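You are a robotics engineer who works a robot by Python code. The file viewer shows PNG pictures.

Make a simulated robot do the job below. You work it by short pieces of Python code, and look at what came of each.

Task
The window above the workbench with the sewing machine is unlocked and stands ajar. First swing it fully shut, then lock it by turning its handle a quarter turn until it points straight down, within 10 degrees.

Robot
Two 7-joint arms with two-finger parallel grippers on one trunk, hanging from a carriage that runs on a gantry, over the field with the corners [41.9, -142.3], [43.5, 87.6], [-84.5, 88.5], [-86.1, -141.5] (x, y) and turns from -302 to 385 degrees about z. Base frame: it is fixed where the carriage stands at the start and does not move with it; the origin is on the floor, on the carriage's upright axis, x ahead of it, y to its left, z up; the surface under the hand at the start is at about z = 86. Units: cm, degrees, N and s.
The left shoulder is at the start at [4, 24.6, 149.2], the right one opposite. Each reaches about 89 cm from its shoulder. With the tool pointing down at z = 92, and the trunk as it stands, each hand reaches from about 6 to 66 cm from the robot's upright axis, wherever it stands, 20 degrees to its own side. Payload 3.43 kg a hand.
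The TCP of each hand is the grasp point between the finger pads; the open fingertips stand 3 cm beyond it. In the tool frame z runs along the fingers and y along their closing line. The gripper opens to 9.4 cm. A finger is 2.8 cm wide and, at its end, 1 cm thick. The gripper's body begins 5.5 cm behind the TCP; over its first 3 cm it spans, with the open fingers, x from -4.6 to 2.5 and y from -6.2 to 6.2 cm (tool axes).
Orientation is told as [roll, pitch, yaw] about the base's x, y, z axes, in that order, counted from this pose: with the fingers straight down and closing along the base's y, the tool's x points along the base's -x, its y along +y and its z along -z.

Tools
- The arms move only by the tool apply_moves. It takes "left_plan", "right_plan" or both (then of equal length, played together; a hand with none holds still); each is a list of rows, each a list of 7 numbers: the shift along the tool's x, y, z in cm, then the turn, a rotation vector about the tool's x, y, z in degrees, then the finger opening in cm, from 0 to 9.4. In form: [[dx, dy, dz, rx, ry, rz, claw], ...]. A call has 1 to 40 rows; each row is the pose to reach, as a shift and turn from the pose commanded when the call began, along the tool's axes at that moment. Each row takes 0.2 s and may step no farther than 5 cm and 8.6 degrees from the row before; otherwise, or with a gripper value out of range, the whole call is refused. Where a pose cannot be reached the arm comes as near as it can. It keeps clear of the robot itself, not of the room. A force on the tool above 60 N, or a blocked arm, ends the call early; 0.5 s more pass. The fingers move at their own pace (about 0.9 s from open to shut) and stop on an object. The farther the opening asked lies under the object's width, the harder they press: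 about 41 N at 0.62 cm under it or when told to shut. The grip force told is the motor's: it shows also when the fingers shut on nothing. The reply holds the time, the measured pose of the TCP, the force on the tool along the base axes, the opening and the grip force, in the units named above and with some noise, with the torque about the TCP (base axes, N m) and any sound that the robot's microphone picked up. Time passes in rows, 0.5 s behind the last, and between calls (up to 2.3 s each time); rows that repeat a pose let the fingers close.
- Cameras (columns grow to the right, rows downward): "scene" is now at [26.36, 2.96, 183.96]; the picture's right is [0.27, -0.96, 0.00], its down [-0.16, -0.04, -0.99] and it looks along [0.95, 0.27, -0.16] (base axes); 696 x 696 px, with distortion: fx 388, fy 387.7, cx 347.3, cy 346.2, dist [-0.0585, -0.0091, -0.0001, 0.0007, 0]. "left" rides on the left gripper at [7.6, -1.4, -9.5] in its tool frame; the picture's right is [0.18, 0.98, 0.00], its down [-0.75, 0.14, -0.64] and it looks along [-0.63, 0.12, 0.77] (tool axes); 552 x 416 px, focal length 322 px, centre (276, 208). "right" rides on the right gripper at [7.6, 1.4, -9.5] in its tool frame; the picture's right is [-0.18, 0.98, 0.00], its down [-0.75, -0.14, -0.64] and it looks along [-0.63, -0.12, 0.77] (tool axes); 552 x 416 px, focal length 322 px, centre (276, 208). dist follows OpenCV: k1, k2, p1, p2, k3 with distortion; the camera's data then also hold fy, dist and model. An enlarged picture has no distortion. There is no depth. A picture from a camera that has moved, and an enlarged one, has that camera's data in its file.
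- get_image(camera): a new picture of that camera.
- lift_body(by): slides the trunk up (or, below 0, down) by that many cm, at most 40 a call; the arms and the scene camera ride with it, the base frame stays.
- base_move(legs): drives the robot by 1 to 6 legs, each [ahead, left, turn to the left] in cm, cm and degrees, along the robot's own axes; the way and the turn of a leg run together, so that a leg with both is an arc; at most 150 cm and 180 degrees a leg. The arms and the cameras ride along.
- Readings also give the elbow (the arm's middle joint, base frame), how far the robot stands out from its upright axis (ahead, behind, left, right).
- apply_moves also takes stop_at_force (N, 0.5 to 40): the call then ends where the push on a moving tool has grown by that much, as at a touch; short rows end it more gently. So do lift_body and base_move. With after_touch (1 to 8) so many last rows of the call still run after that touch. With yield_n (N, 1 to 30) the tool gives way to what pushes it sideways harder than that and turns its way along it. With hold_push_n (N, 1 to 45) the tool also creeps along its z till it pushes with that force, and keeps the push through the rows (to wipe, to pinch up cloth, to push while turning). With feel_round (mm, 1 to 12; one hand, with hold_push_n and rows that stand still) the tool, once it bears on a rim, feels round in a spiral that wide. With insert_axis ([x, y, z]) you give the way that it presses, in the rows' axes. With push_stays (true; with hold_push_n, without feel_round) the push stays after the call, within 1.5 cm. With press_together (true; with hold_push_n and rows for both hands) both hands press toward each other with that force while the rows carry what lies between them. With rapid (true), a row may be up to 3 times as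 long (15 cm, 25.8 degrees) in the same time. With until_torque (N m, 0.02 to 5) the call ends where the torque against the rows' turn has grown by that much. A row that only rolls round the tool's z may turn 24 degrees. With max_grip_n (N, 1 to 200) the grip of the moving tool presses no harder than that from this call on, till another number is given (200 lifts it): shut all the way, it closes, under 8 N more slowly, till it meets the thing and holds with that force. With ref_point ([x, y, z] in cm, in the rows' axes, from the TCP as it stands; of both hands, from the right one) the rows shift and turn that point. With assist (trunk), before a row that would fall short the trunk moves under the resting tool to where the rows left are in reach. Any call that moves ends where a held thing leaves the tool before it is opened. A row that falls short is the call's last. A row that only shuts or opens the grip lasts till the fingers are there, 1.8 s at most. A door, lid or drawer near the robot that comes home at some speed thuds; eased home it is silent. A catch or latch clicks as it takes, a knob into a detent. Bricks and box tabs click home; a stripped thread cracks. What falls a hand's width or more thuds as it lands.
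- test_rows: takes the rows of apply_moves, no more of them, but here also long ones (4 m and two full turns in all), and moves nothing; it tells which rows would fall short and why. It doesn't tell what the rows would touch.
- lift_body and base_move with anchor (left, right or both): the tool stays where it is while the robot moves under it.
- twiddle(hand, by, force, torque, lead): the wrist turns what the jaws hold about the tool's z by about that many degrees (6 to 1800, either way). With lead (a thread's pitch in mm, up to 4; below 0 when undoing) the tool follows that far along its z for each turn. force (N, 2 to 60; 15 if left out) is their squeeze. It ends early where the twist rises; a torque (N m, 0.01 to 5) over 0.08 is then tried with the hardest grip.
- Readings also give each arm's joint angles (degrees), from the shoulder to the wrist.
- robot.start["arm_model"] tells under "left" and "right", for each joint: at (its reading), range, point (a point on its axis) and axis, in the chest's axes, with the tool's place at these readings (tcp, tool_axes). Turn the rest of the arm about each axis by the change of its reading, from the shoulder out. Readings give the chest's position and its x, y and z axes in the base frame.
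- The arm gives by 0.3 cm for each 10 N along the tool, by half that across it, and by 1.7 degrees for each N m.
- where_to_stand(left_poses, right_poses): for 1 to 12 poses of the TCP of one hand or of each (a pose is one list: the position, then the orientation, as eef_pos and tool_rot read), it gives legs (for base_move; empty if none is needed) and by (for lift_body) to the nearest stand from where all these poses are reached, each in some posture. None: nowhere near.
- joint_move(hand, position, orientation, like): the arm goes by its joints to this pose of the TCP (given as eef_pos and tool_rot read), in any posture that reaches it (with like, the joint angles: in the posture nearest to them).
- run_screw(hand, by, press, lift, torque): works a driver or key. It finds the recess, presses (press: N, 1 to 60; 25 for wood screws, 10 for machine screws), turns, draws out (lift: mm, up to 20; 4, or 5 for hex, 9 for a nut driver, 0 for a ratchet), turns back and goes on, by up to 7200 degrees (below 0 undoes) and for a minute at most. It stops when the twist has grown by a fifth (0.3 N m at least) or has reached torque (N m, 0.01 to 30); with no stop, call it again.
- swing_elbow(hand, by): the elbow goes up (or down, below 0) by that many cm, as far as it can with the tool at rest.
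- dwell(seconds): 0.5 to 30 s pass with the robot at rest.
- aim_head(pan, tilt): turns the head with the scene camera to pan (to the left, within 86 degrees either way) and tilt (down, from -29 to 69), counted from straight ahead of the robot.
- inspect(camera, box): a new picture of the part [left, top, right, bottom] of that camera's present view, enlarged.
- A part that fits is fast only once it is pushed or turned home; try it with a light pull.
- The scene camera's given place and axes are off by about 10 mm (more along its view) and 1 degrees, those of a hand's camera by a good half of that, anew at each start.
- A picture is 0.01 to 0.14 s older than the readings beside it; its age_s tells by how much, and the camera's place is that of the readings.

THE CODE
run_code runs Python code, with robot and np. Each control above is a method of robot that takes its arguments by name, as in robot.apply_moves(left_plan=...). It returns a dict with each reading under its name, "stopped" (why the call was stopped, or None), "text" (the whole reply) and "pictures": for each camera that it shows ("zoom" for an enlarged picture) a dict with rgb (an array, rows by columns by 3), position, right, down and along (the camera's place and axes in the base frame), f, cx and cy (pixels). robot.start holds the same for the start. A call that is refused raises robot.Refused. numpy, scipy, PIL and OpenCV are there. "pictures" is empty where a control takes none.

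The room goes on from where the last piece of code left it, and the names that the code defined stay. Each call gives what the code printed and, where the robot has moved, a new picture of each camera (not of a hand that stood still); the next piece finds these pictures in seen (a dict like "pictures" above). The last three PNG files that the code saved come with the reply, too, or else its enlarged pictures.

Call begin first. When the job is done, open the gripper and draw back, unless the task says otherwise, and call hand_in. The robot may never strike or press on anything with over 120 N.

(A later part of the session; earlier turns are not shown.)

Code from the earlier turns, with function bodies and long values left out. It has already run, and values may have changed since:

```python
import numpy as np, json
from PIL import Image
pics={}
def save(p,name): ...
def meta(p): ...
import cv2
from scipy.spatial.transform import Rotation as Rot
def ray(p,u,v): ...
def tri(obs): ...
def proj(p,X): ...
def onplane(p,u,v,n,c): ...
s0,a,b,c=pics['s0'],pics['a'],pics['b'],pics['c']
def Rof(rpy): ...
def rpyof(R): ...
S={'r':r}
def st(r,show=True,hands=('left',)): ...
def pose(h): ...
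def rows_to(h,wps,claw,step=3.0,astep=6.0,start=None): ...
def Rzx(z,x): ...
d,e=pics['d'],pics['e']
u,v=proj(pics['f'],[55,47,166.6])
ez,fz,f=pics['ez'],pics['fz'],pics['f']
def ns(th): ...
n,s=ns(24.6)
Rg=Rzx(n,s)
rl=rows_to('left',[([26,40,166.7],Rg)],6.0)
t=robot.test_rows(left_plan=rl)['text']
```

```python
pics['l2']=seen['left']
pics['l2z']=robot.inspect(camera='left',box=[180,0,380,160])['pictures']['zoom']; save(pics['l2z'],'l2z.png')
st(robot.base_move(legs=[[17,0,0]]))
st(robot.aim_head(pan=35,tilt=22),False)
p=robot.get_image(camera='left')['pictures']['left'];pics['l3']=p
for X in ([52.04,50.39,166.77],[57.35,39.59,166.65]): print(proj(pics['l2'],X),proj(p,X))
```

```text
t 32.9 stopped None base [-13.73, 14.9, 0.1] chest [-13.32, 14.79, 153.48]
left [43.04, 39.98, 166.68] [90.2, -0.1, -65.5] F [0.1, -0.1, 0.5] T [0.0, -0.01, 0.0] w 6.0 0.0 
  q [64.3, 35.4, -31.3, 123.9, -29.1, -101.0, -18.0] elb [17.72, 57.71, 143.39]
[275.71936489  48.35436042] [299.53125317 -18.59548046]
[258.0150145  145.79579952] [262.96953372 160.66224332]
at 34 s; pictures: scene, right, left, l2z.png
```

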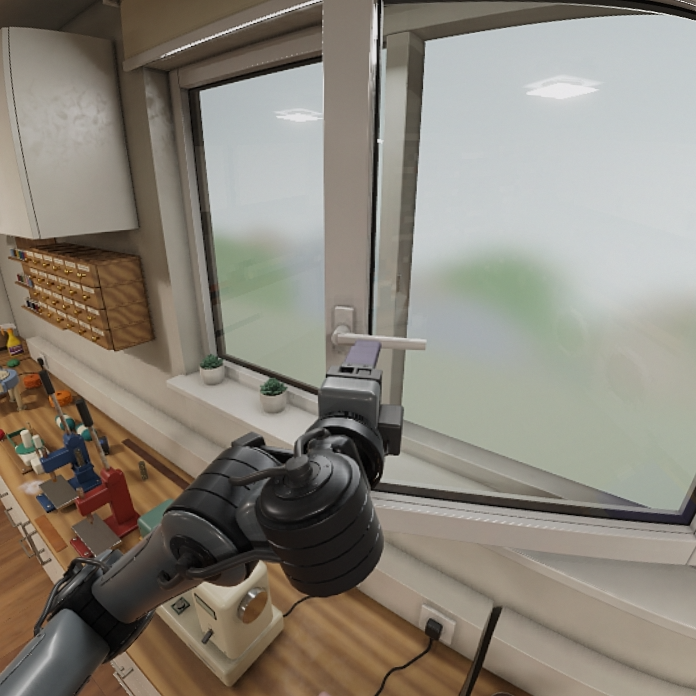

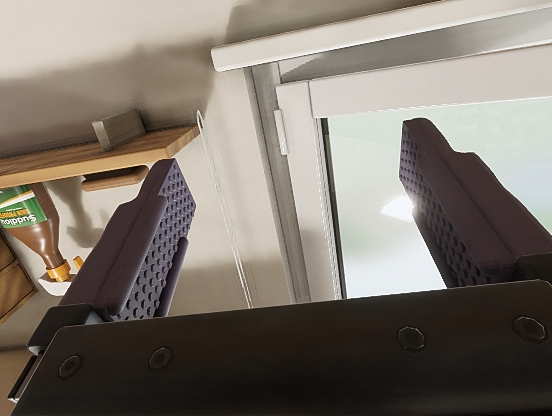

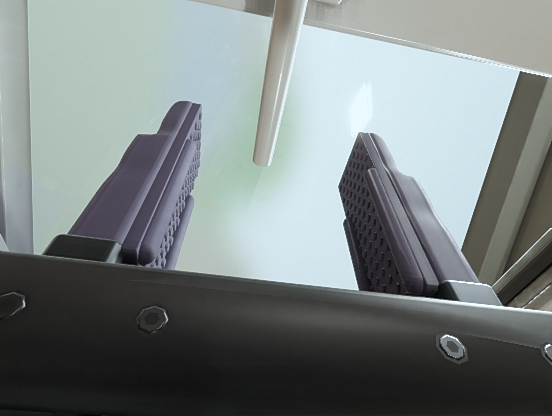

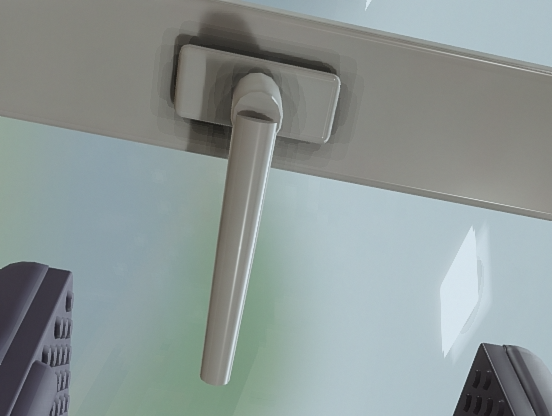

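```python
l2z,l3=pics['l2z'],pics['l3']; pics['g']=seen['scene']
print('tip hand',tri([(l2z,215,381),(l3,262,163),(pics['l0'],315,153)]))
print('tip all',tri([(l2z,215,381),(l3,262,163),(pics['l0'],315,153),(ez,538,334),(fz,581,323),(pics['g'],426,345)]))
print('root all',tri([(l2z,256,117),(ez,163,341),(fz,233,375),(pics['l1'],22,130)]))
print('root',tri([(l2z,256,117),(ez,163,341),(fz,233,375)]))
H=np.array([84.3,-10,166.6])
def at(th,sv,nv,dz=0):
    n,s=ns(th);return H+s*sv+n*nv+np.array([0,0,dz])
G=at(24.6,62.8,-4.5);print(G)
w=[(G,Rg)]
for th in (18,12,6,-0.4): w.append((at(th,62.8,-4.5),Rzx(*ns(th))))
piv=at(-0.4,68.3,-4.5);n0,s0_=ns(-0.4)
for ang in (30,60,90):
    Q=Rot.from_rotvec(n0*np.radians(ang)).as_matrix()
    w.append((piv+Q@(at(-0.4,62.8,-4.5)-piv),Q@Rzx(n0,s0_)))
print(robot.where_to_stand(left_poses=[[*map(float,p),*map(float,rpyof(R))] for p,R in w])['text'])
rl=rows_to('left',w,6,step=4.5,astep=8)
print(len(rl),robot.test_rows(left_plan=rl)['text'])
```

```text
tip hand (array([ 58.95,  39.27, 166.6 ]), [0.11, 0.12, 0.02])
tip all (array([ 57.63,  39.5 , 166.41]), [0.09, 0.25, 0.66, 0.31, 0.12, 0.48])
root all (array([ 51.82,  50.19, 166.47]), [0.41, 0.43, 0.36, 0.88])
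root (array([ 52.5 ,  50.65, 166.53]), [0.17, 0.17, 0.18])
[ 54.06600376  45.22676408 166.6       ]
solution.py:74: UserWarning: Gimbal lock detected. Setting third angle to zero since it is not possible to uniquely determine all angles.
legs: [[22.5, 0.0, 0.0]]
by: 0.0
23 left hand would fall short: row 11, 12, 13, 14, 15, 16, 17, 18, 19, 20, 21, 22, 23 (row 11: the arm is stretched; short by 3.0 cm and 3.0 degrees; no clear posture reaches the last pose from here; with assist the robot looks for a place from which the rows are in reach)
at 34 s; pictures: scene
```

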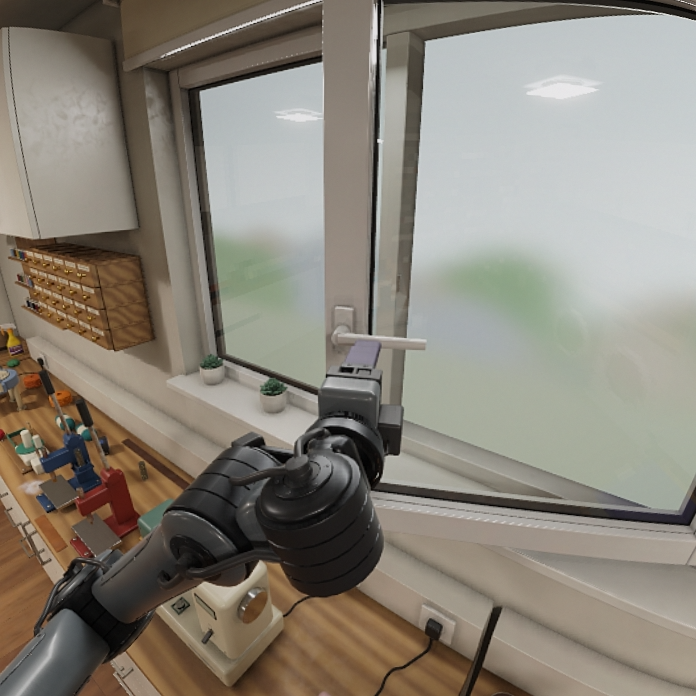

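```python
st(robot.base_move(legs=[[8,0,0]]))
G=at(24.6,62.8,-4.3)
rl=rows_to('left',[(G-3*n,Rg),(G,Rg)],6.0,step=1.5)
st(robot.apply_moves(left_plan=rl,stop_at_force=5))
pics['h']=robot.get_image(camera='scene')['pictures']['scene']
u,v=proj(pics['h'],G)
z=robot.inspect(camera='scene',box=[int(u-80),int(v-80),int(u+80),int(v+80)])['pictures']['zoom'];save(z,'z.png')
```

```text
t 35.5 stopped None base [-5.12, 14.73, -0.2] chest [-5.29, 14.85, 153.28]
left [51.01, 39.87, 166.61] [90.2, -0.1, -65.5] F [-0.3, 0.0, 0.0] T [0.02, 0.02, 0.01] w 6.0 0.0 
  q [64.3, 35.4, -31.3, 123.9, -29.1, -101.0, -18.0] elb [25.74, 57.45, 143.29]
t 38.9 stopped None base [-5.11, 14.73, -0.2] chest [-5.29, 14.85, 153.28]
left [54.44, 45.29, 166.7] [90.2, -0.1, -65.4] F [0.3, -0.1, -0.1] T [-0.01, 0.01, 0.0] w 6.0 0.0 
  q [62.4, 41.5, -27.9, 118.9, -28.5, -90.4, -18.1] elb [23.4, 60.76, 143.61]
  > left joints allow a turn about the tool's z of: [180.0, -260.0]
at 39 s; pictures: scene, right, left, z.png
```

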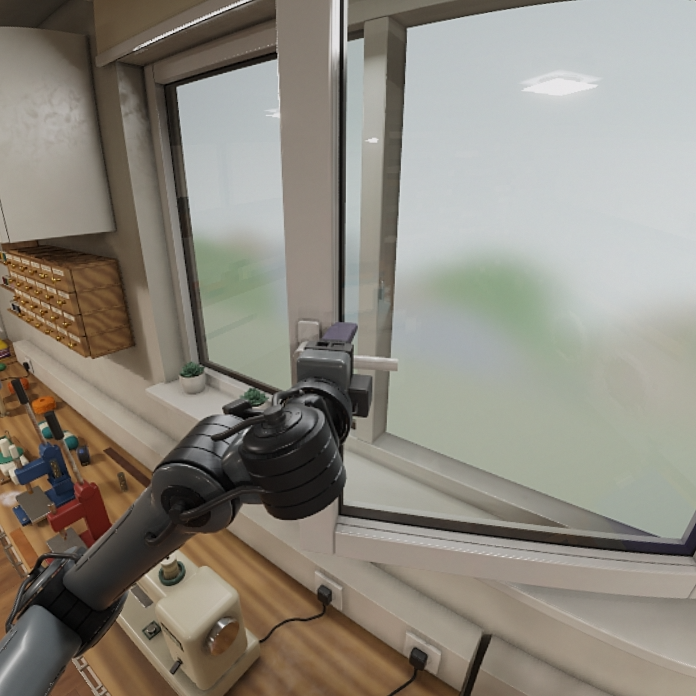

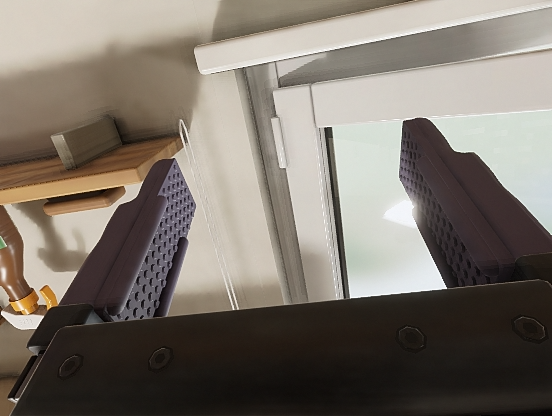

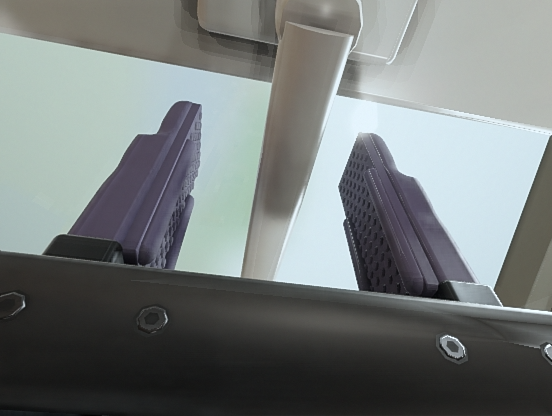

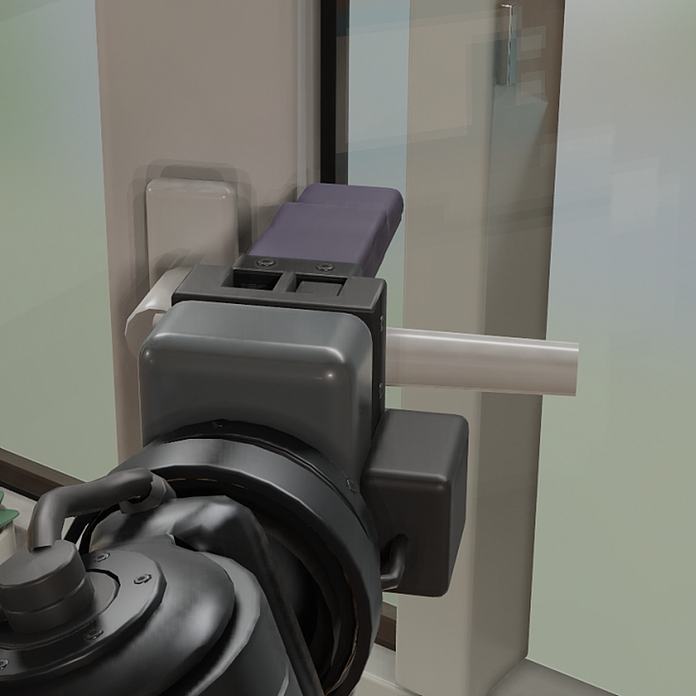

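```python
pics['l4']=seen['left'];l4=pics['l4'];pics['hz']=z
X,res=tri([(l2z,256,117),(l4,319,29)]);print(X,res)
X2,res=tri([(l2z,256,117),(l4,319,29),(ez,163,341),(fz,233,375)]);print(X2,res)
p,R=pose('left');print(R.T@(X-p),R.T@(X2-p))
print('TCP px',proj(l4,p),'finger tips',proj(l4,p+R@[1.0,3,3]),proj(l4,p+R@[1.0,-3,3]))
for uv in ((319,29),(296,130),(277,200),(259,275)):
    print(uv,R.T@(onplane(l4,*uv,R[:,2],R[:,2]@p)-p))
for A,B in (((178,117),(197,27)),((328,143),(390,62))):
    Y,res=tri([(l2z,*A),(l4,*B)]);print('plate',R.T@(Y-p),res)
```

```text
[ 50.29  50.27 166.31] [0.02, 0.02]
[ 52.43  50.68 166.57] [0.2, 0.16, 0.12, 0.21]
[ 6.25623226 -0.3731441  -1.70156439] [ 5.73772517 -0.12143801  0.41576753]
TCP px [279.5873297 202.996114 ] finger tips [350.10357493 152.7133513 ] [213.44696449 129.47180432]
(319, 29) [ 5.95154409e+00 -1.09602234e-01 -3.20906705e-03]
(296, 130) [ 3.03410556 -0.05471575  0.00310651]
(277, 200) [ 1.21039267e-01 -1.19789348e-01 -8.90617038e-05]
(259, 275) [-4.39853960e+00 -1.17672096e-01 -1.63185170e-03]
plate [ 5.02588931 -3.51612475  1.39509977] [0.06, 0.06]
plate [4.8868709  3.06927616 2.65750572] [0.07, 0.07]
at 39 s; pictures: none, as the robot has not moved
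```

```python
st(robot.apply_moves(left_plan=[[0,-0.1,-0.4,0,0,0,6.0],[0,-0.1,-0.4,0,0,0,3.0]]))
st(robot.apply_moves(left_plan=[[0,0,0,0,0,0,0.0]]*4))
def swing(deg,nrows,**kw):
    p,R=pose('left');w=[]
    for i in range(1,nrows+1):
        Q=Rot.from_euler('z',-deg*i/nrows,degrees=True).as_matrix()
        w.append((H+Q@(p-H),Q@R))
    rows=rows_to('left',w,0.0,step=5,astep=8)
    rows+= [rows[-1]]*2
    r=st(robot.apply_moves(left_plan=rows,**kw))
    p,R=pose('left');print('  F tool',(R.T@r['left_force']).round(1),'ang',np.degrees(np.arctan2(R[1,2],R[0,2])).round(2))
    return r
swing(4,5,stop_at_force=20)
```

```text
t 39.8 stopped None base [-5.1, 14.73, -0.2] chest [-5.28, 14.85, 153.28]
left [54.17, 45.17, 166.61] [90.2, -0.1, -65.5] F [0.2, -0.5, 0.5] T [-0.01, -0.01, 0.01] w 2.97 0.1 
  q [62.1, 41.5, -27.9, 119.5, -28.4, -90.8, -18.0] elb [23.28, 60.65, 143.54]
  > left joints allow a turn about the tool's z of: [180.0, -250.0]
t 41.2 stopped None base [-5.1, 14.73, -0.2] chest [-5.26, 14.86, 153.28]
left [54.07, 45.16, 166.94] [90.3, -0.2, -65.5] F [0.3, -0.1, 5.5] T [0.0, 0.05, -0.05] w 2.06 41.0 
  q [62.2, 41.2, -27.6, 119.5, -28.5, -90.9, -18.3] elb [23.24, 60.81, 143.66]
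  > left joints allow a turn about the tool's z of: [180.0, -250.0]
t 43.5 stopped None base [-5.11, 14.73, -0.2] chest [-5.27, 14.86, 153.28]
left [57.9, 47.1, 166.73] [90.1, -0.1, -69.6] F [-1.4, 0.1, 4.4] T [0.05, 0.11, -0.09] w 2.06 40.7 
  q [63.1, 43.9, -28.2, 113.1, -28.0, -79.8, -17.7] elb [23.02, 61.71, 144.16]
  > left joints allow a turn about the tool's z of: [250.0, -330.0]
  F tool [ 0.6  4.4 -1.3] ang 20.4
at 44 s; pictures: scene, left
```

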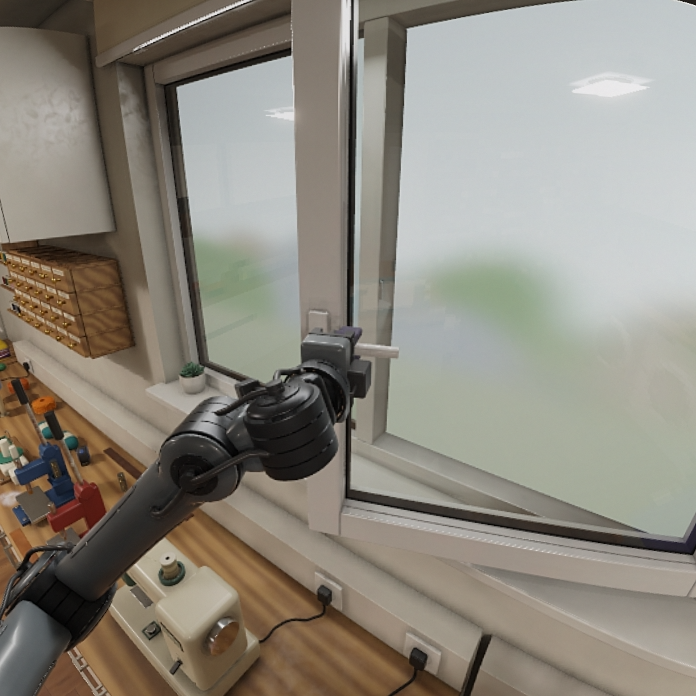

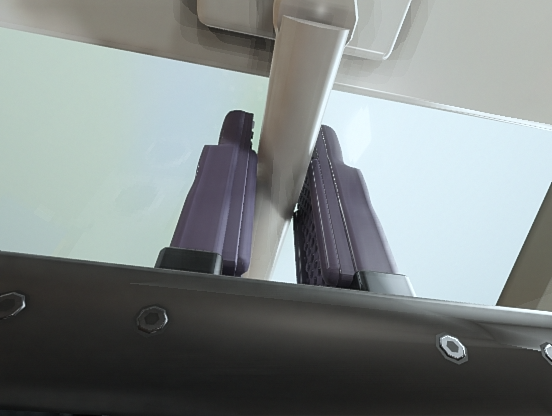

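```python
st(robot.apply_moves(left_plan=[[0,0.12,0,0,0,0,0.0]]*3))
r=swing(8,10,stop_at_force=20)
if r['stopped'] is None:
    st(robot.base_move(legs=[[14,3,0]],anchor='left'),hands=('left','right'))
```

```text
t 44.2 stopped None base [-5.1, 14.73, -0.2] chest [-5.26, 14.87, 153.28]
left [57.9, 47.1, 166.73] [90.2, -0.1, -69.6] F [0.0, 1.5, 4.5] T [0.05, 0.09, -0.09] w 2.06 40.9 
  q [63.0, 43.9, -28.2, 113.1, -28.0, -79.8, -17.7] elb [22.52, 61.49, 144.23]
  > left joints allow a turn about the tool's z of: [250.0, -330.0]
t 48.3 stopped None base [-5.1, 14.73, -0.2] chest [-5.26, 14.85, 153.28]
left [65.97, 50.22, 166.79] [90.3, -0.1, -77.7] F [1.6, -2.9, 3.5] T [0.14, -0.06, -0.19] w 2.05 40.8 
  q [67.7, 45.3, -33.0, 96.5, -22.9, -57.9, -21.9] elb [23.04, 62.01, 146.52]
  > left joints allow a turn about the tool's z of: [220.0, -320.0]
  F tool [-3.2  3.5  1. ] ang 12.3
t 51.8 stopped None base [8.71, 17.71, -0.0] chest [8.45, 17.79, 153.33]
left [65.88, 50.18, 166.78] [90.3, -0.2, -78.0] F [-0.2, 2.4, 4.8] T [0.14, 0.02, -0.35] w 2.06 41.2 
  q [54.7, 21.2, 7.3, 122.0, -77.5, -80.6, -6.6] elb [40.28, 54.48, 137.68]
right [58.29, -4.55, 128.11] [0.4, -75.1, -0.5] F [-0.1, 0.2, 0.6] T [0.03, 0.02, -0.01] w 9.43 0.0 
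  q [47.5, 57.0, -97.0, 129.4, 68.0, -53.5, 31.2] elb [27.37, -33.82, 138.64]
at 52 s; pictures: scene, right, left
```

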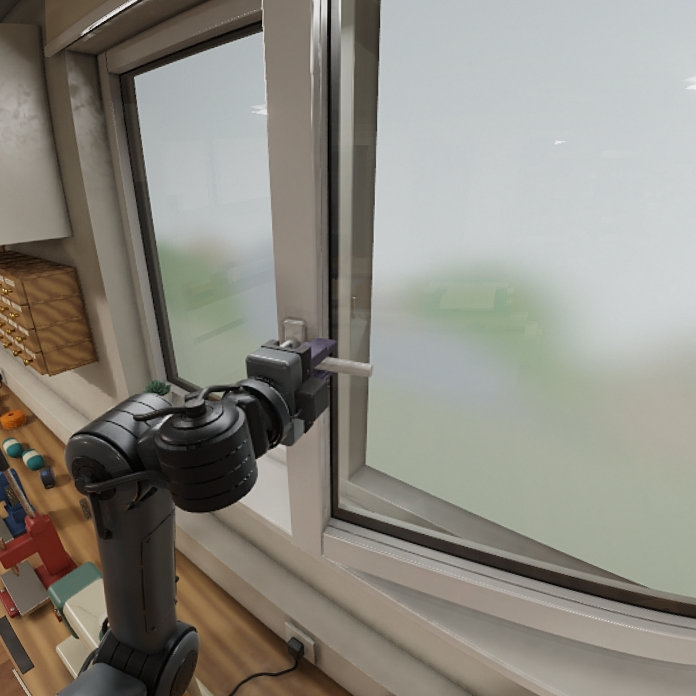

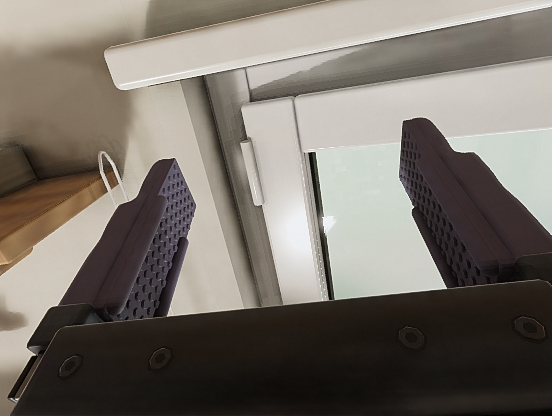

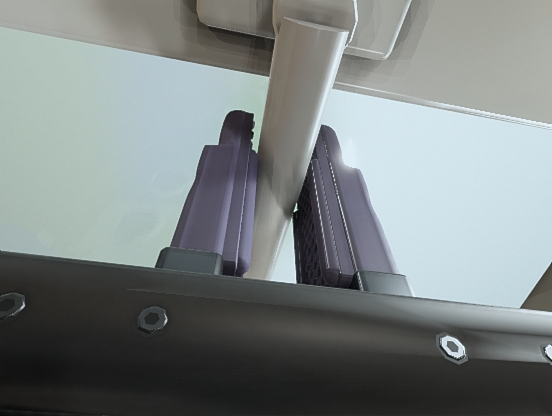

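```python
p,R=pose('left');w=[]
for i in range(1,6):
    Q=Rot.from_euler('z',-13*i/5,degrees=True).as_matrix();w.append((H+Q@(p-H),Q@R))
pe,Re=w[-1];piv=pe+Re@[5.9,0,0]
for ang in range(15,91,15):
    Q=Rot.from_rotvec(Re[:,2]*np.radians(ang)).as_matrix();w.append((piv+Q@(pe-piv),Q@Re))
rl=rows_to('left',w,0,step=4.5,astep=8)
t=robot.test_rows(left_plan=rl)['text'];print(len(rl),t)
if 'every row' in t: swing(8,10,stop_at_force=15)
```

```text
17 every row is in reach
t 55.9 stopped None base [8.72, 17.71, -0.0] chest [8.44, 17.79, 153.33]
left [74.38, 52.18, 166.74] [90.6, 0.0, -85.9] F [0.9, 0.4, -0.4] T [0.02, 0.02, -0.11] w 2.06 41.3 
  q [55.9, 41.6, -11.1, 107.4, -41.2, -55.9, -19.5] elb [35.53, 64.4, 141.37]
  > left joints allow a turn about the tool's z of: [190.0, -320.0]
  F tool [ 0.3 -0.4  0.9] ang 4.1
at 56 s; pictures: scene, left
```

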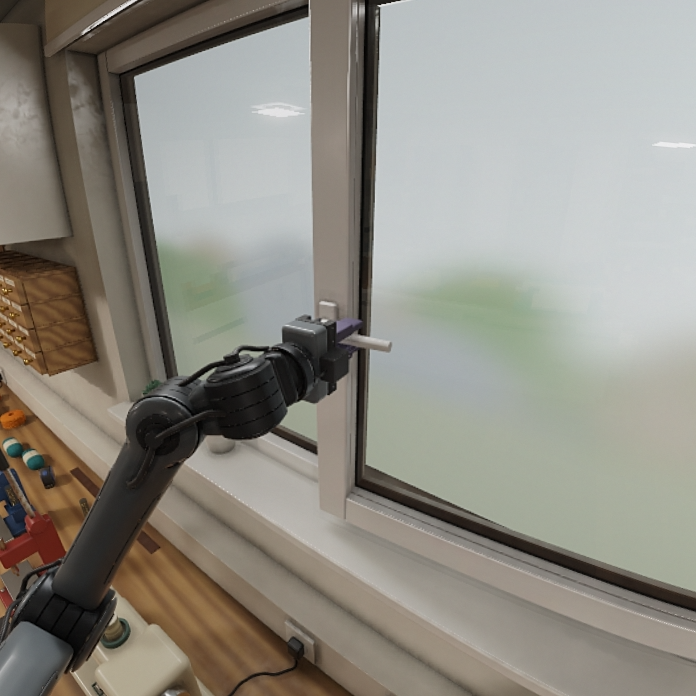

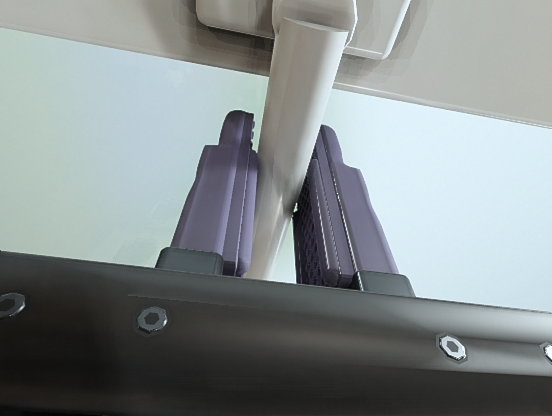

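```python
r=swing(6,24,stop_at_force=10)
st(robot.dwell(seconds=0.5))
```

```text
t 61.4 stopped stopped in row 25 (left hand): the force on the tool changed by as much as was asked; the commanded pose now lies on the row's line, as far along as the tool got base [8.72, 17.72, -0.0] chest [8.44, 17.79, 153.33]
left [80.47, 52.73, 166.92] [90.2, 0.0, -91.6] F [-2.2, 2.1, 1.1] T [0.01, 0.01, -0.08] w 2.04 41.5 
  q [61.0, 39.4, -15.0, 93.1, -36.1, -43.8, -27.7] elb [37.27, 63.07, 142.81]
  > left joints allow a turn about the tool's z of: [180.0, -310.0]
  > stopped in row 25 (left hand): the force on the tool changed by as much as was asked; the commanded pose now lies on the row's line, as far along as the tool got
  F tool [ 2.   1.1 -2.3] ang -1.6
t 61.9 stopped None base [8.72, 17.72, -0.0] chest [8.43, 17.79, 153.33]
left [80.47, 52.73, 166.92] [90.2, 0.0, -91.6] F [-1.7, 1.6, 0.8] T [-0.01, -0.02, -0.06] w 2.04 41.2 
  q [61.0, 39.4, -15.0, 93.1, -36.1, -43.8, -27.7] elb [37.27, 63.07, 142.81]
at 62 s; pictures: scene, left
```

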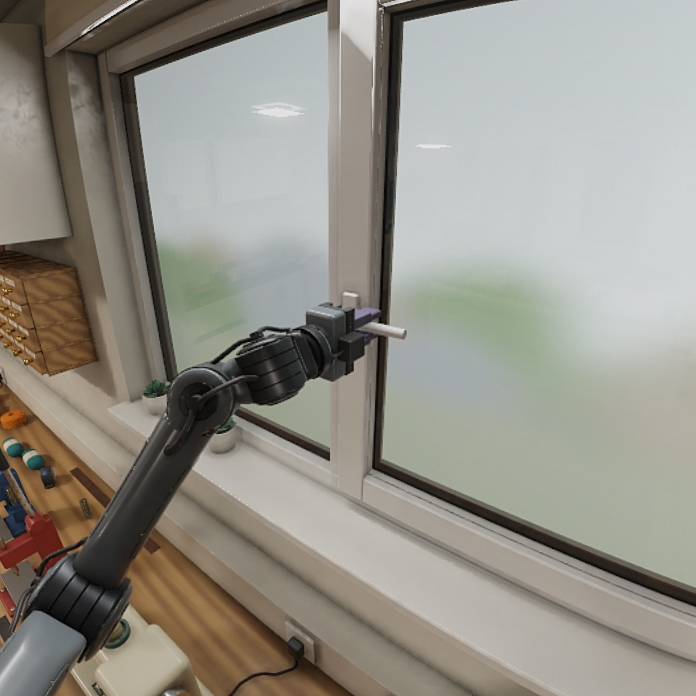

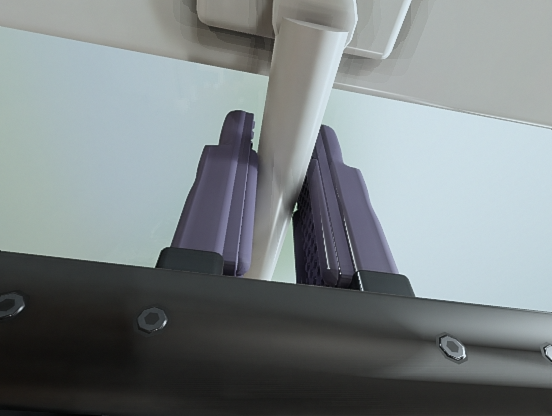

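```python
for i in range(5):
    r=robot.apply_moves(left_plan=[[0,0,0.2,0,0,0,0.0]]*4); st(r,False)
    p,R=pose('left');F=R.T@r['left_force']
    print(p,F.round(1),r['left_torque'],r['stopped'],[l for l in r['text'].split('\n') if 'sound' in l or 'click' in l])
    if F[2]<-20: break
z=robot.inspect(camera='scene',box=[280,400,440,560])['pictures']['zoom'];save(z,'z.png')
```

```text
[ 80.47  52.73 166.92] [ 0.4  0.  -8.1] [-0.03, 0.0, -0.07] None []
[ 80.47  52.73 166.92] [  1.   -0.2 -12.5] [-0.05, 0.04, -0.02] None []
[ 80.47  52.73 166.92] [  0.9  -2.7 -20.9] [-0.02, 0.02, 0.06] None []
at 65 s; pictures: scene, z.png
```

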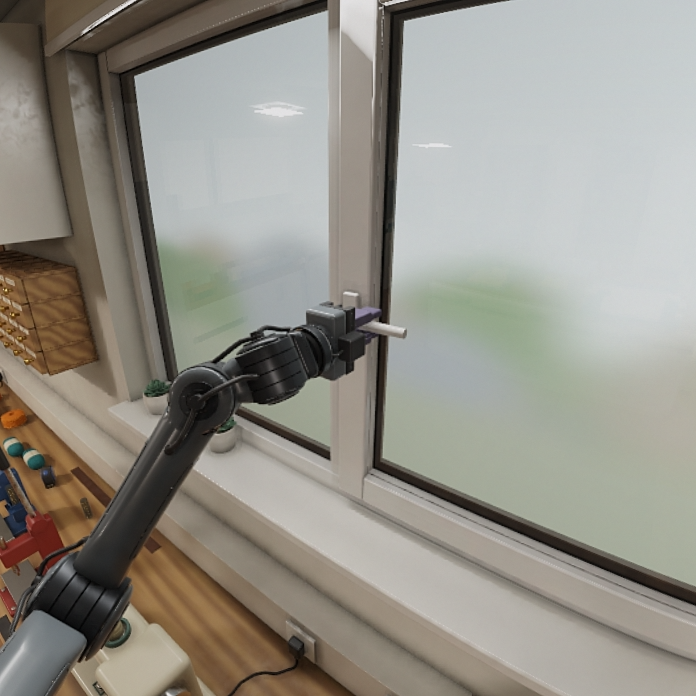

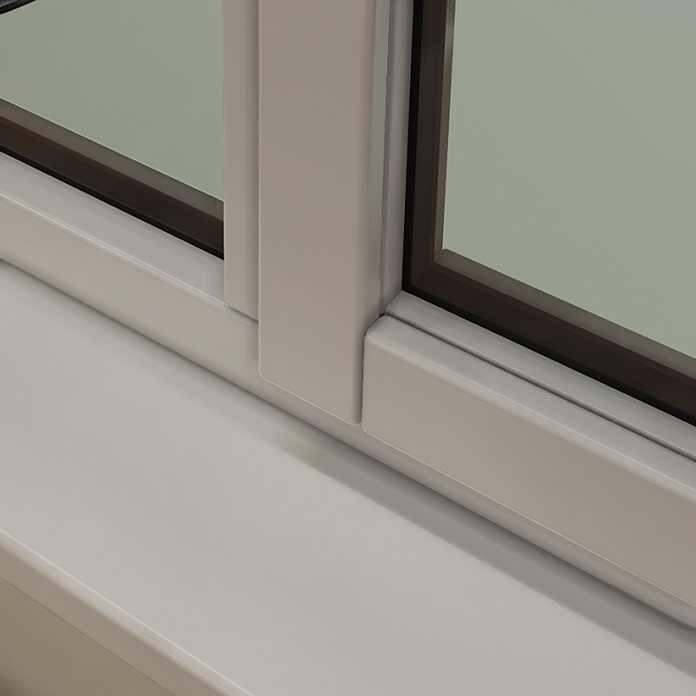

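```python
st(robot.apply_moves(left_plan=[[0,0,-0.2,0,0,0,0.0]]*4))
l5=robot.get_image(camera='left')['pictures']['left']
p,R=pose('left')
pv=onplane(l5,316,25,R[:,2],R[:,2]@p+0.4);print('pivot',pv,R.T@(pv-p))
PV=R.T@(pv-p); PV[1]=0
def turn(deg,nr,**kw):
    rows=[[0,0,0,0,0,deg*i/nr,0.0] for i in range(1,nr+1)];rows+=[rows[-1]]*2
    r=st(robot.apply_moves(left_plan=rows,ref_point=[float(x) for x in PV],**kw))
    p,R=pose('left');F=R.T@r['left_force'];T=R.T@r['left_torque']
    print('  Ftool',F.round(1),'Ttool',T.round(2),'T about pivot',(T[2]-PV[0]/100*F[1]).round(2),'lever ang',np.degrees(np.arctan2(R[2,0],R[1,0])).round(1),'pivot',(p+R@PV).round(2))
    return r
r=turn(15,6,stop_at_force=25)
```

```text
t 65.5 stopped None base [8.72, 17.71, -0.0] chest [8.52, 17.73, 153.44]
left [80.47, 52.73, 166.92] [90.3, 0.0, -91.6] F [-12.1, 0.4, -0.1] T [-0.02, 0.04, 0.07] w 2.04 40.9 
  q [61.1, 39.4, -15.1, 93.0, -36.0, -43.8, -27.8] elb [37.34, 63.05, 142.95]
  > left joints allow a turn about the tool's z of: [180.0, -310.0]
pivot [ 81.04  58.83 166.62] [ 6.11353704 -0.30208742  0.3978795 ]
t 67.3 stopped None base [8.72, 17.71, -0.0] chest [8.51, 17.88, 153.32]
left [80.42, 52.95, 166.75] [91.7, 11.8, -91.5] F [-10.3, -4.4, 23.0] T [-1.39, 0.01, 0.03] w 2.5 41.1 
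  q [61.4, 43.0, -19.4, 93.9, -32.7, -41.1, -36.8] elb [36.73, 64.44, 143.96]
  > left joints allow a turn about the tool's z of: [160.0, -320.0]
  Ftool [ 0.1 23.8 -9.5] Ttool [-0.02  0.08 -1.39] T about pivot -2.84 lever ang 11.8 pivot [ 80.97  58.92 168.01]
at 67 s; pictures: scene, left
```

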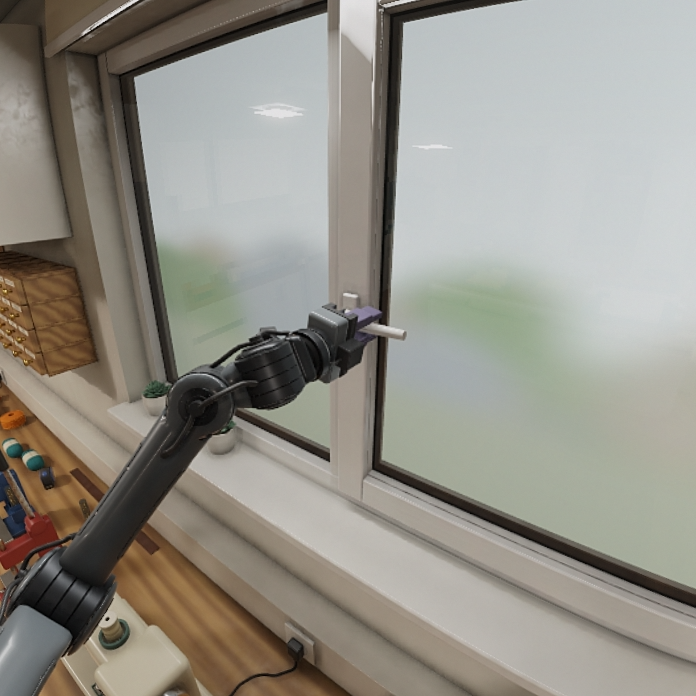

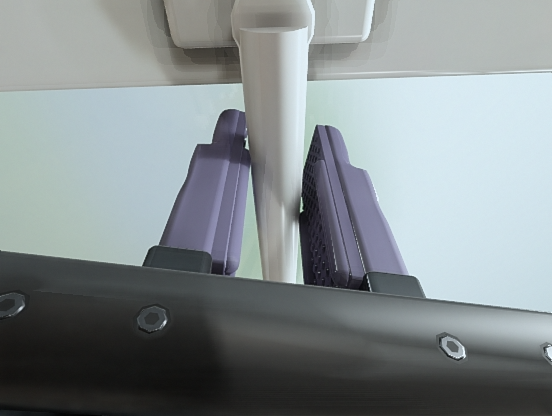

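```python
r=turn(-14,6)
st(robot.aim_head(pan=10,tilt=40),False)
pics['i']=robot.get_image(camera='scene')['pictures']['scene']
```

```text
t 69.0 stopped None base [8.71, 17.72, -0.0] chest [8.34, 17.74, 153.32]
left [80.44, 52.79, 166.91] [90.6, 0.6, -91.6] F [-14.2, 1.8, 0.3] T [-0.19, -0.12, -0.01] w 2.04 40.9 
  q [61.1, 39.8, -15.6, 93.1, -35.5, -43.4, -28.3] elb [37.25, 63.13, 142.88]
  > left joints allow a turn about the tool's z of: [180.0, -310.0]
  Ftool [  1.4   0.4 -14.2] Ttool [-0.13 -0.01 -0.19] T about pivot -0.21 lever ang 0.6 pivot [ 81.01  58.89 166.98]
at 70 s; pictures: scene, left
```

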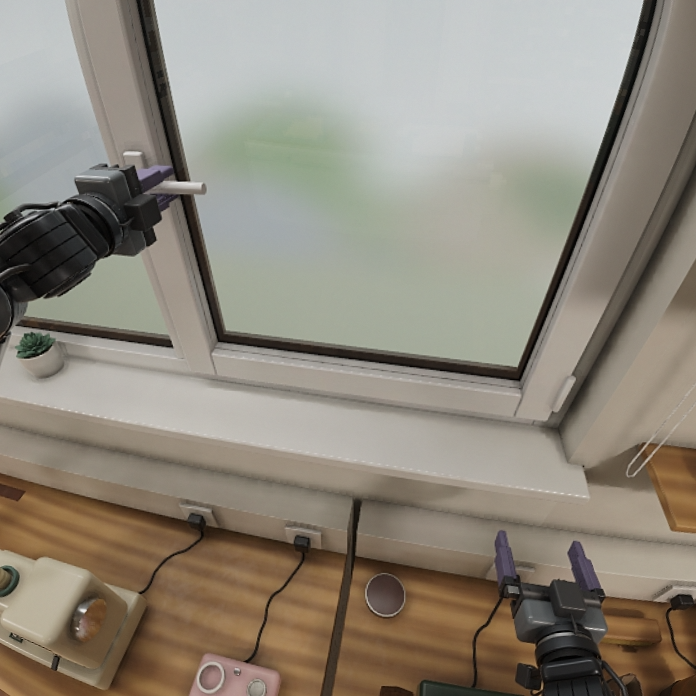

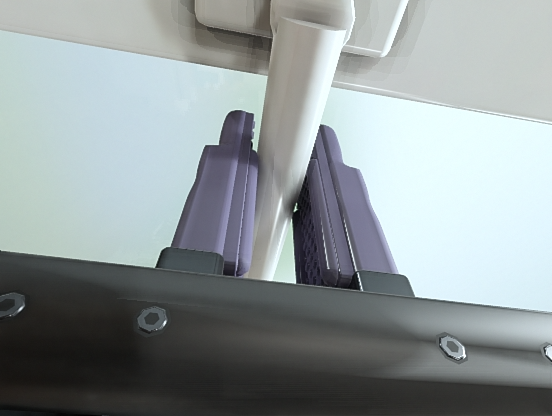

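```python
for nm,box in (('za',[150,300,270,420]),('zb',[460,350,580,470]),('zc',[150,150,590,590])):
    pics[nm]=robot.inspect(camera='scene',box=box)['pictures']['zoom'];save(pics[nm],nm+'.png')
```

```text
at 70 s; pictures: za.png, zb.png, zc.png
```

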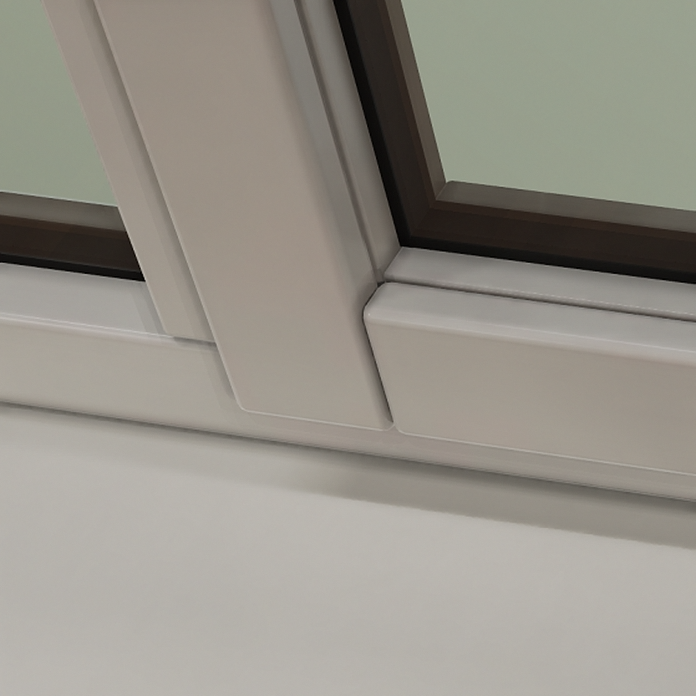

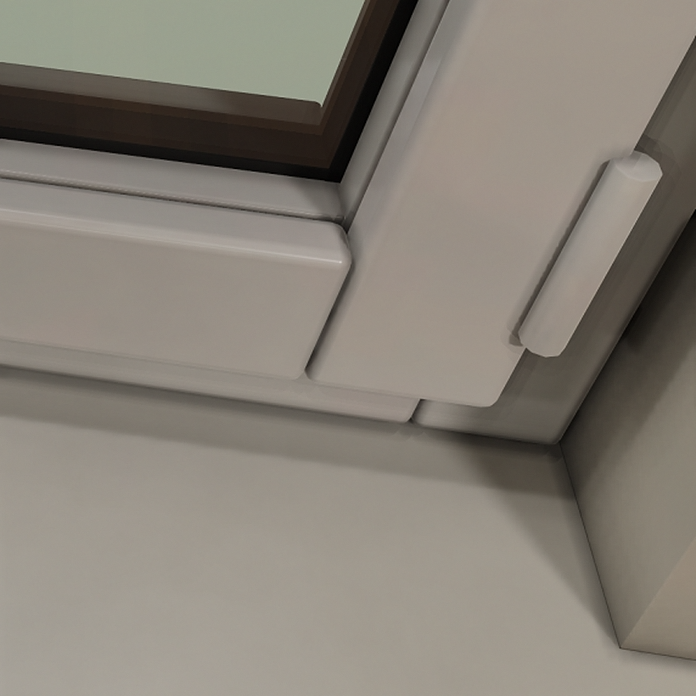

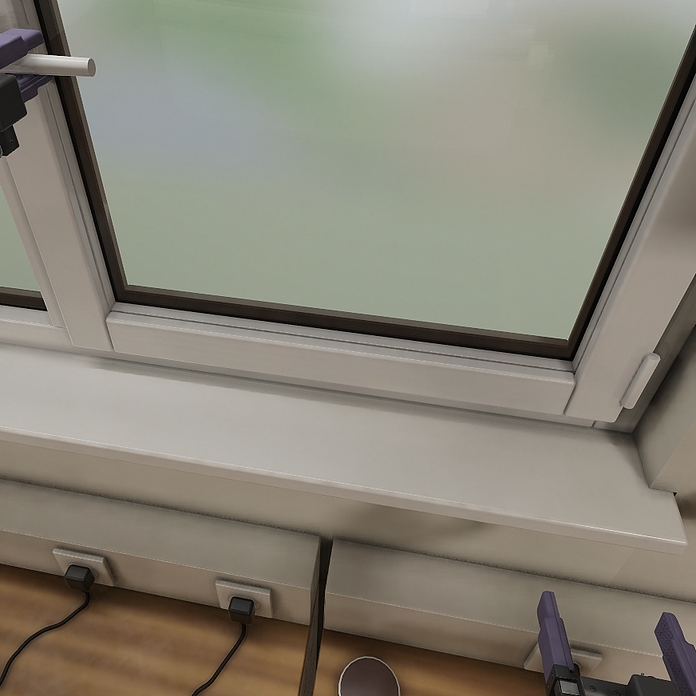

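```python
za,zb,zc=pics['za'],pics['zb'],pics['zc']
def line(pts,z):
    P=np.array([onplane(p,u,v,[0,0,1],z) for p,u,v in pts]);k=np.polyfit(P[:,1],P[:,0],1);print(P.tolist(),'ang',np.degrees(np.arctan(-k[0])).round(2))
line([(za,243,410),(za,400,432),(za,695,475),(zb,0,338),(zb,300,376),(zb,490,405)],126.5)
line([(za,0,404),(za,400,460),(za,695,501),(zb,0,366),(zb,405,421)],122.5)
line([(zc,0,428),(zc,350,487),(zc,685,542)],122.5)
Image.fromarray(np.vstack([za['rgb'][380:530],zb['rgb'][310:460]])).resize((1392,600),Image.LANCZOS).save('cmp.png')
```

```text
[[86.0, 61.42, 126.5], [85.87, 55.21, 126.5], [85.56, 43.87, 126.5], [84.68, 6.35, 126.5], [84.67, -3.46, 126.5], [84.44, -9.45, 126.5]] ang -1.24
[[88.43, 74.11, 122.5], [88.13, 57.13, 122.5], [87.93, 45.19, 122.5], [86.97, 5.49, 122.5], [86.81, -8.4, 122.5]] ang -1.18
[[73.84, 66.53, 122.5], [72.77, 21.13, 122.5], [72.09, -15.44, 122.5]] ang -1.23
at 70 s; pictures: cmp.png
```

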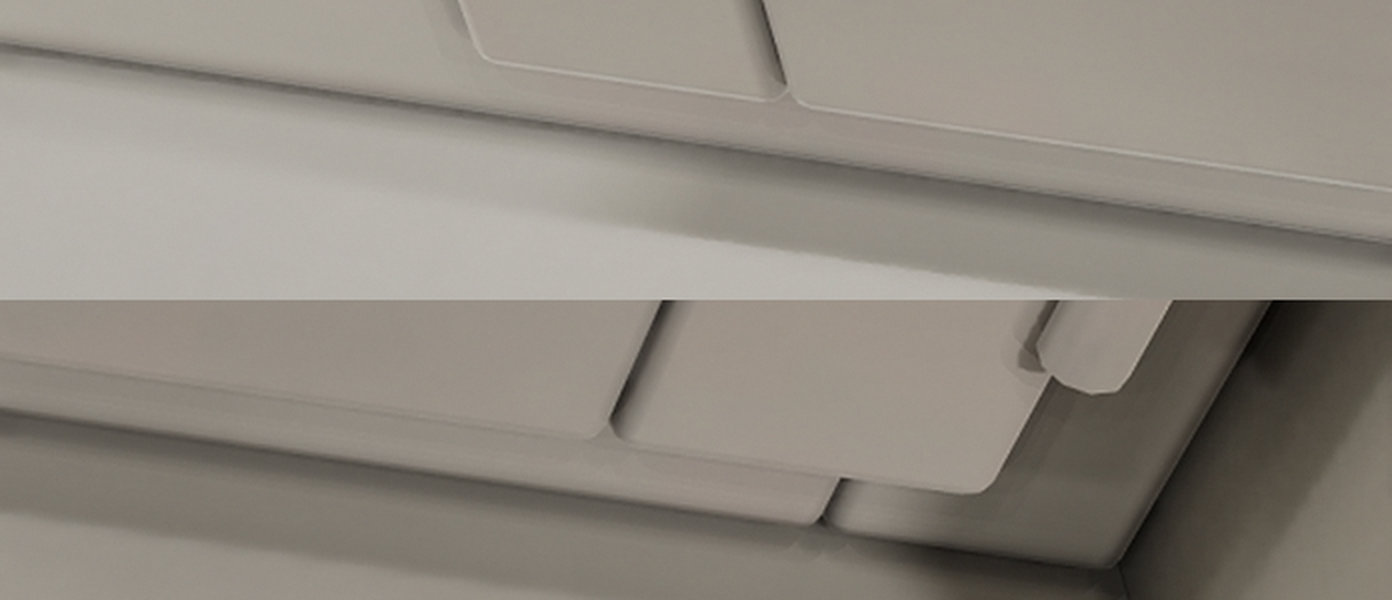

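```python
def Ft():
    r=S['r'];p,R=pose('left');return (R.T@r['left_force']).round(1)
def snd(r): return [l for l in r['text'].split('\n') if not any(l.startswith(k) for k in ('time','left','right_','trunk travel','robot x','stands out','chest','head pan'))]
zs=[]
def shot():
    z=robot.inspect(camera='scene',box=[150,300,266,416])['pictures']['zoom'];zs.append(z)
for dz in (-0.4,0.4,0.3,0.3):
    r=robot.apply_moves(left_plan=[[0,0,dz/2,0,0,0,0.0]]+[[0,0,dz,0,0,0,0.0]]*4); st(r,False)
    print(r['left_eef_pos'],Ft(),r['stopped'],snd(r));shot()
r=robot.apply_moves(left_plan=[[0,0,-0.3,0,0,0,0.0]]+[[0,0,-0.5,0,0,0,0.0]]*4); st(r,False);print(r['left_eef_pos'],Ft())
def shift(A,B,box):
    g=lambda z:cv2.GaussianBlur(cv2.cvtColor(np.asarray(z['rgb']).astype(np.uint8),cv2.COLOR_RGB2GRAY).astype(np.float32),(0,0),1.5)[box[1]:box[3],box[0]:box[2]]
    W=np.eye(2,3,dtype=np.float32)
    cc,W=cv2.findTransformECC(g(A),g(B),W,cv2.MOTION_TRANSLATION);return W[:,2].round(2)
for z in zs[1:]:
    print('sash',shift(zs[0],z,(350,170,520,350)),'frame',shift(zs[0],z,(60,190,170,370)))
save(zs[-1],'z.png')
```

```text
[80.43, 52.79, 166.91] [-0.3  0.4 -5.2] None []
[80.43, 52.79, 166.91] [  1.4  -0.9 -15.7] None []
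[80.43, 52.79, 166.91] [  2.8  -1.9 -21.3] None []
[80.43, 52.79, 166.91] [  1.   -3.5 -32.4] None []
[80.43, 52.79, 166.91] [  0.6   0.7 -16.2]
sash [ 1.33 -2.38] frame [ 1.35 -2.32]
sash [ 1.87 -3.72] frame [ 2.   -3.64]
sash [ 1.98 -6.38] frame [ 2.15 -6.2 ]
at 76 s; pictures: scene, z.png
```

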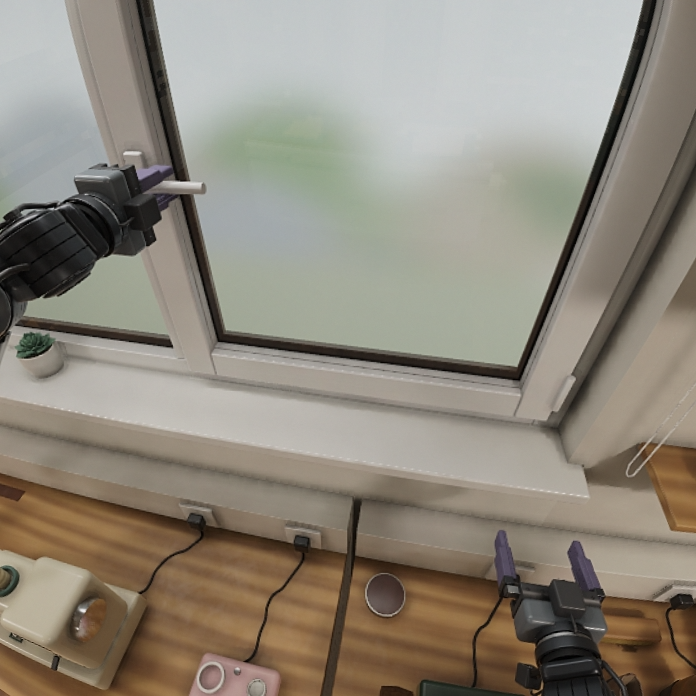

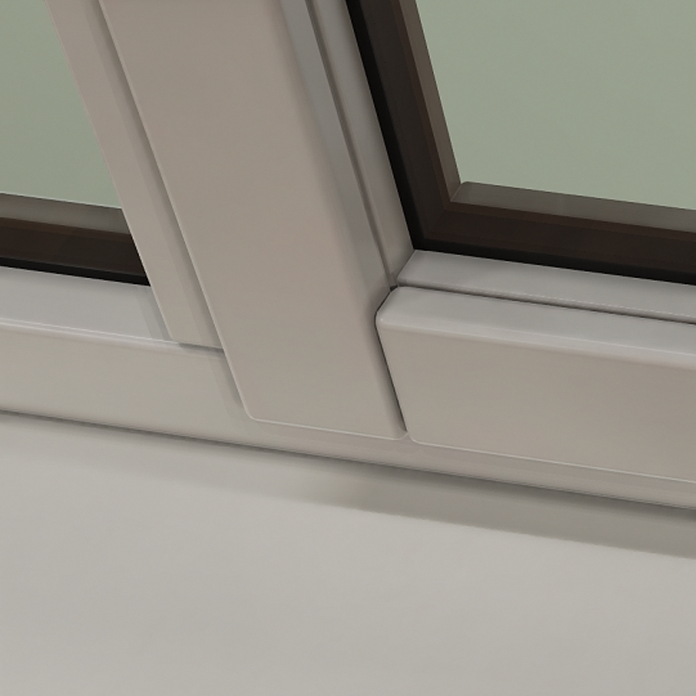

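```python
p,R=pose('left');l6=robot.get_image(camera='left')['pictures']['left']
def tl(u,v,zz): return R.T@(onplane(l6,u,v,R[:,2],R[:,2]@p+zz)-p)
for nm,lev,edge in (('before',((316,26),(259,275)),((0,29),(552,125))),('loaded',((274,32),(281,280)),((0,91),(552,70))),('after',((315,26),(260,275)),((0,31),(552,122)))):
    A=tl(*lev[0],0.4)-tl(*lev[1],0.4);B=tl(*edge[1],5)-tl(*edge[0],5)
    al=np.degrees(np.arctan2(A[1],A[0]));be=np.degrees(np.arctan2(B[1],B[0]))
    print(nm,al.round(1),be.round(1),(al-be+90).round(1))
```

```text
before -0.4 89.0 0.5
loaded -12.1 77.3 0.6
after -0.8 88.5 0.7
at 76 s; pictures: none, as the robot has not moved
```

```python
st(robot.apply_moves(left_plan=[[0,0,-0.4,0,0,0,0.0]]*3))
st(robot.apply_moves(left_plan=[[0,0,0,0,0,0,4.0]]*3))
p,R=pose('left')
n,s=ns(-1.3);Rc=Rzx(n,s)
PIV=np.array([81.0,58.85,166.75])
rl=rows_to('left',[(PIV-10.2*s-0.2*n,Rc)],4.0,step=1.2)
st(robot.apply_moves(left_plan=rl+[rl[-1]],stop_at_force=6))
st(robot.aim_head(pan=35,tilt=22),False)
z=robot.inspect(camera='scene',box=[300,260,440,400])['pictures']['zoom'];save(z,'z.png')
```

```text
t 76.5 stopped None base [8.73, 17.72, -0.0] chest [8.51, 17.82, 153.41]
left [80.43, 52.79, 166.91] [90.4, 0.6, -91.6] F [-7.3, 0.5, 1.1] T [-0.29, -0.04, -0.04] w 2.04 40.7 
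  q [61.0, 39.8, -15.5, 93.3, -35.8, -43.6, -28.0] elb [37.22, 63.18, 143.09]
  > left joints allow a turn about the tool's z of: [180.0, -310.0]
t 78.1 stopped None base [8.71, 17.72, -0.0] chest [8.51, 17.82, 153.41]
left [80.42, 52.8, 166.9] [90.4, 0.5, -91.6] F [-0.1, 0.1, 0.5] T [0.0, 0.01, -0.01] w 4.02 0.0 
  q [61.0, 39.8, -15.4, 93.3, -35.9, -43.6, -27.9] elb [37.7, 63.11, 142.97]
  > left joints allow a turn about the tool's z of: [180.0, -310.0]
t 80.2 stopped None base [8.72, 17.72, -0.0] chest [8.43, 17.86, 153.3]
left [80.77, 48.7, 166.63] [90.0, 0.7, -91.2] F [0.3, 0.6, 0.3] T [0.0, 0.0, -0.01] w 4.02 0.0 
  q [62.2, 36.7, -19.4, 94.8, -32.5, -48.5, -28.5] elb [38.89, 61.72, 143.14]
  > left joints allow a turn about the tool's z of: [180.0, -310.0]
at 81 s; pictures: scene, left, z.png
```

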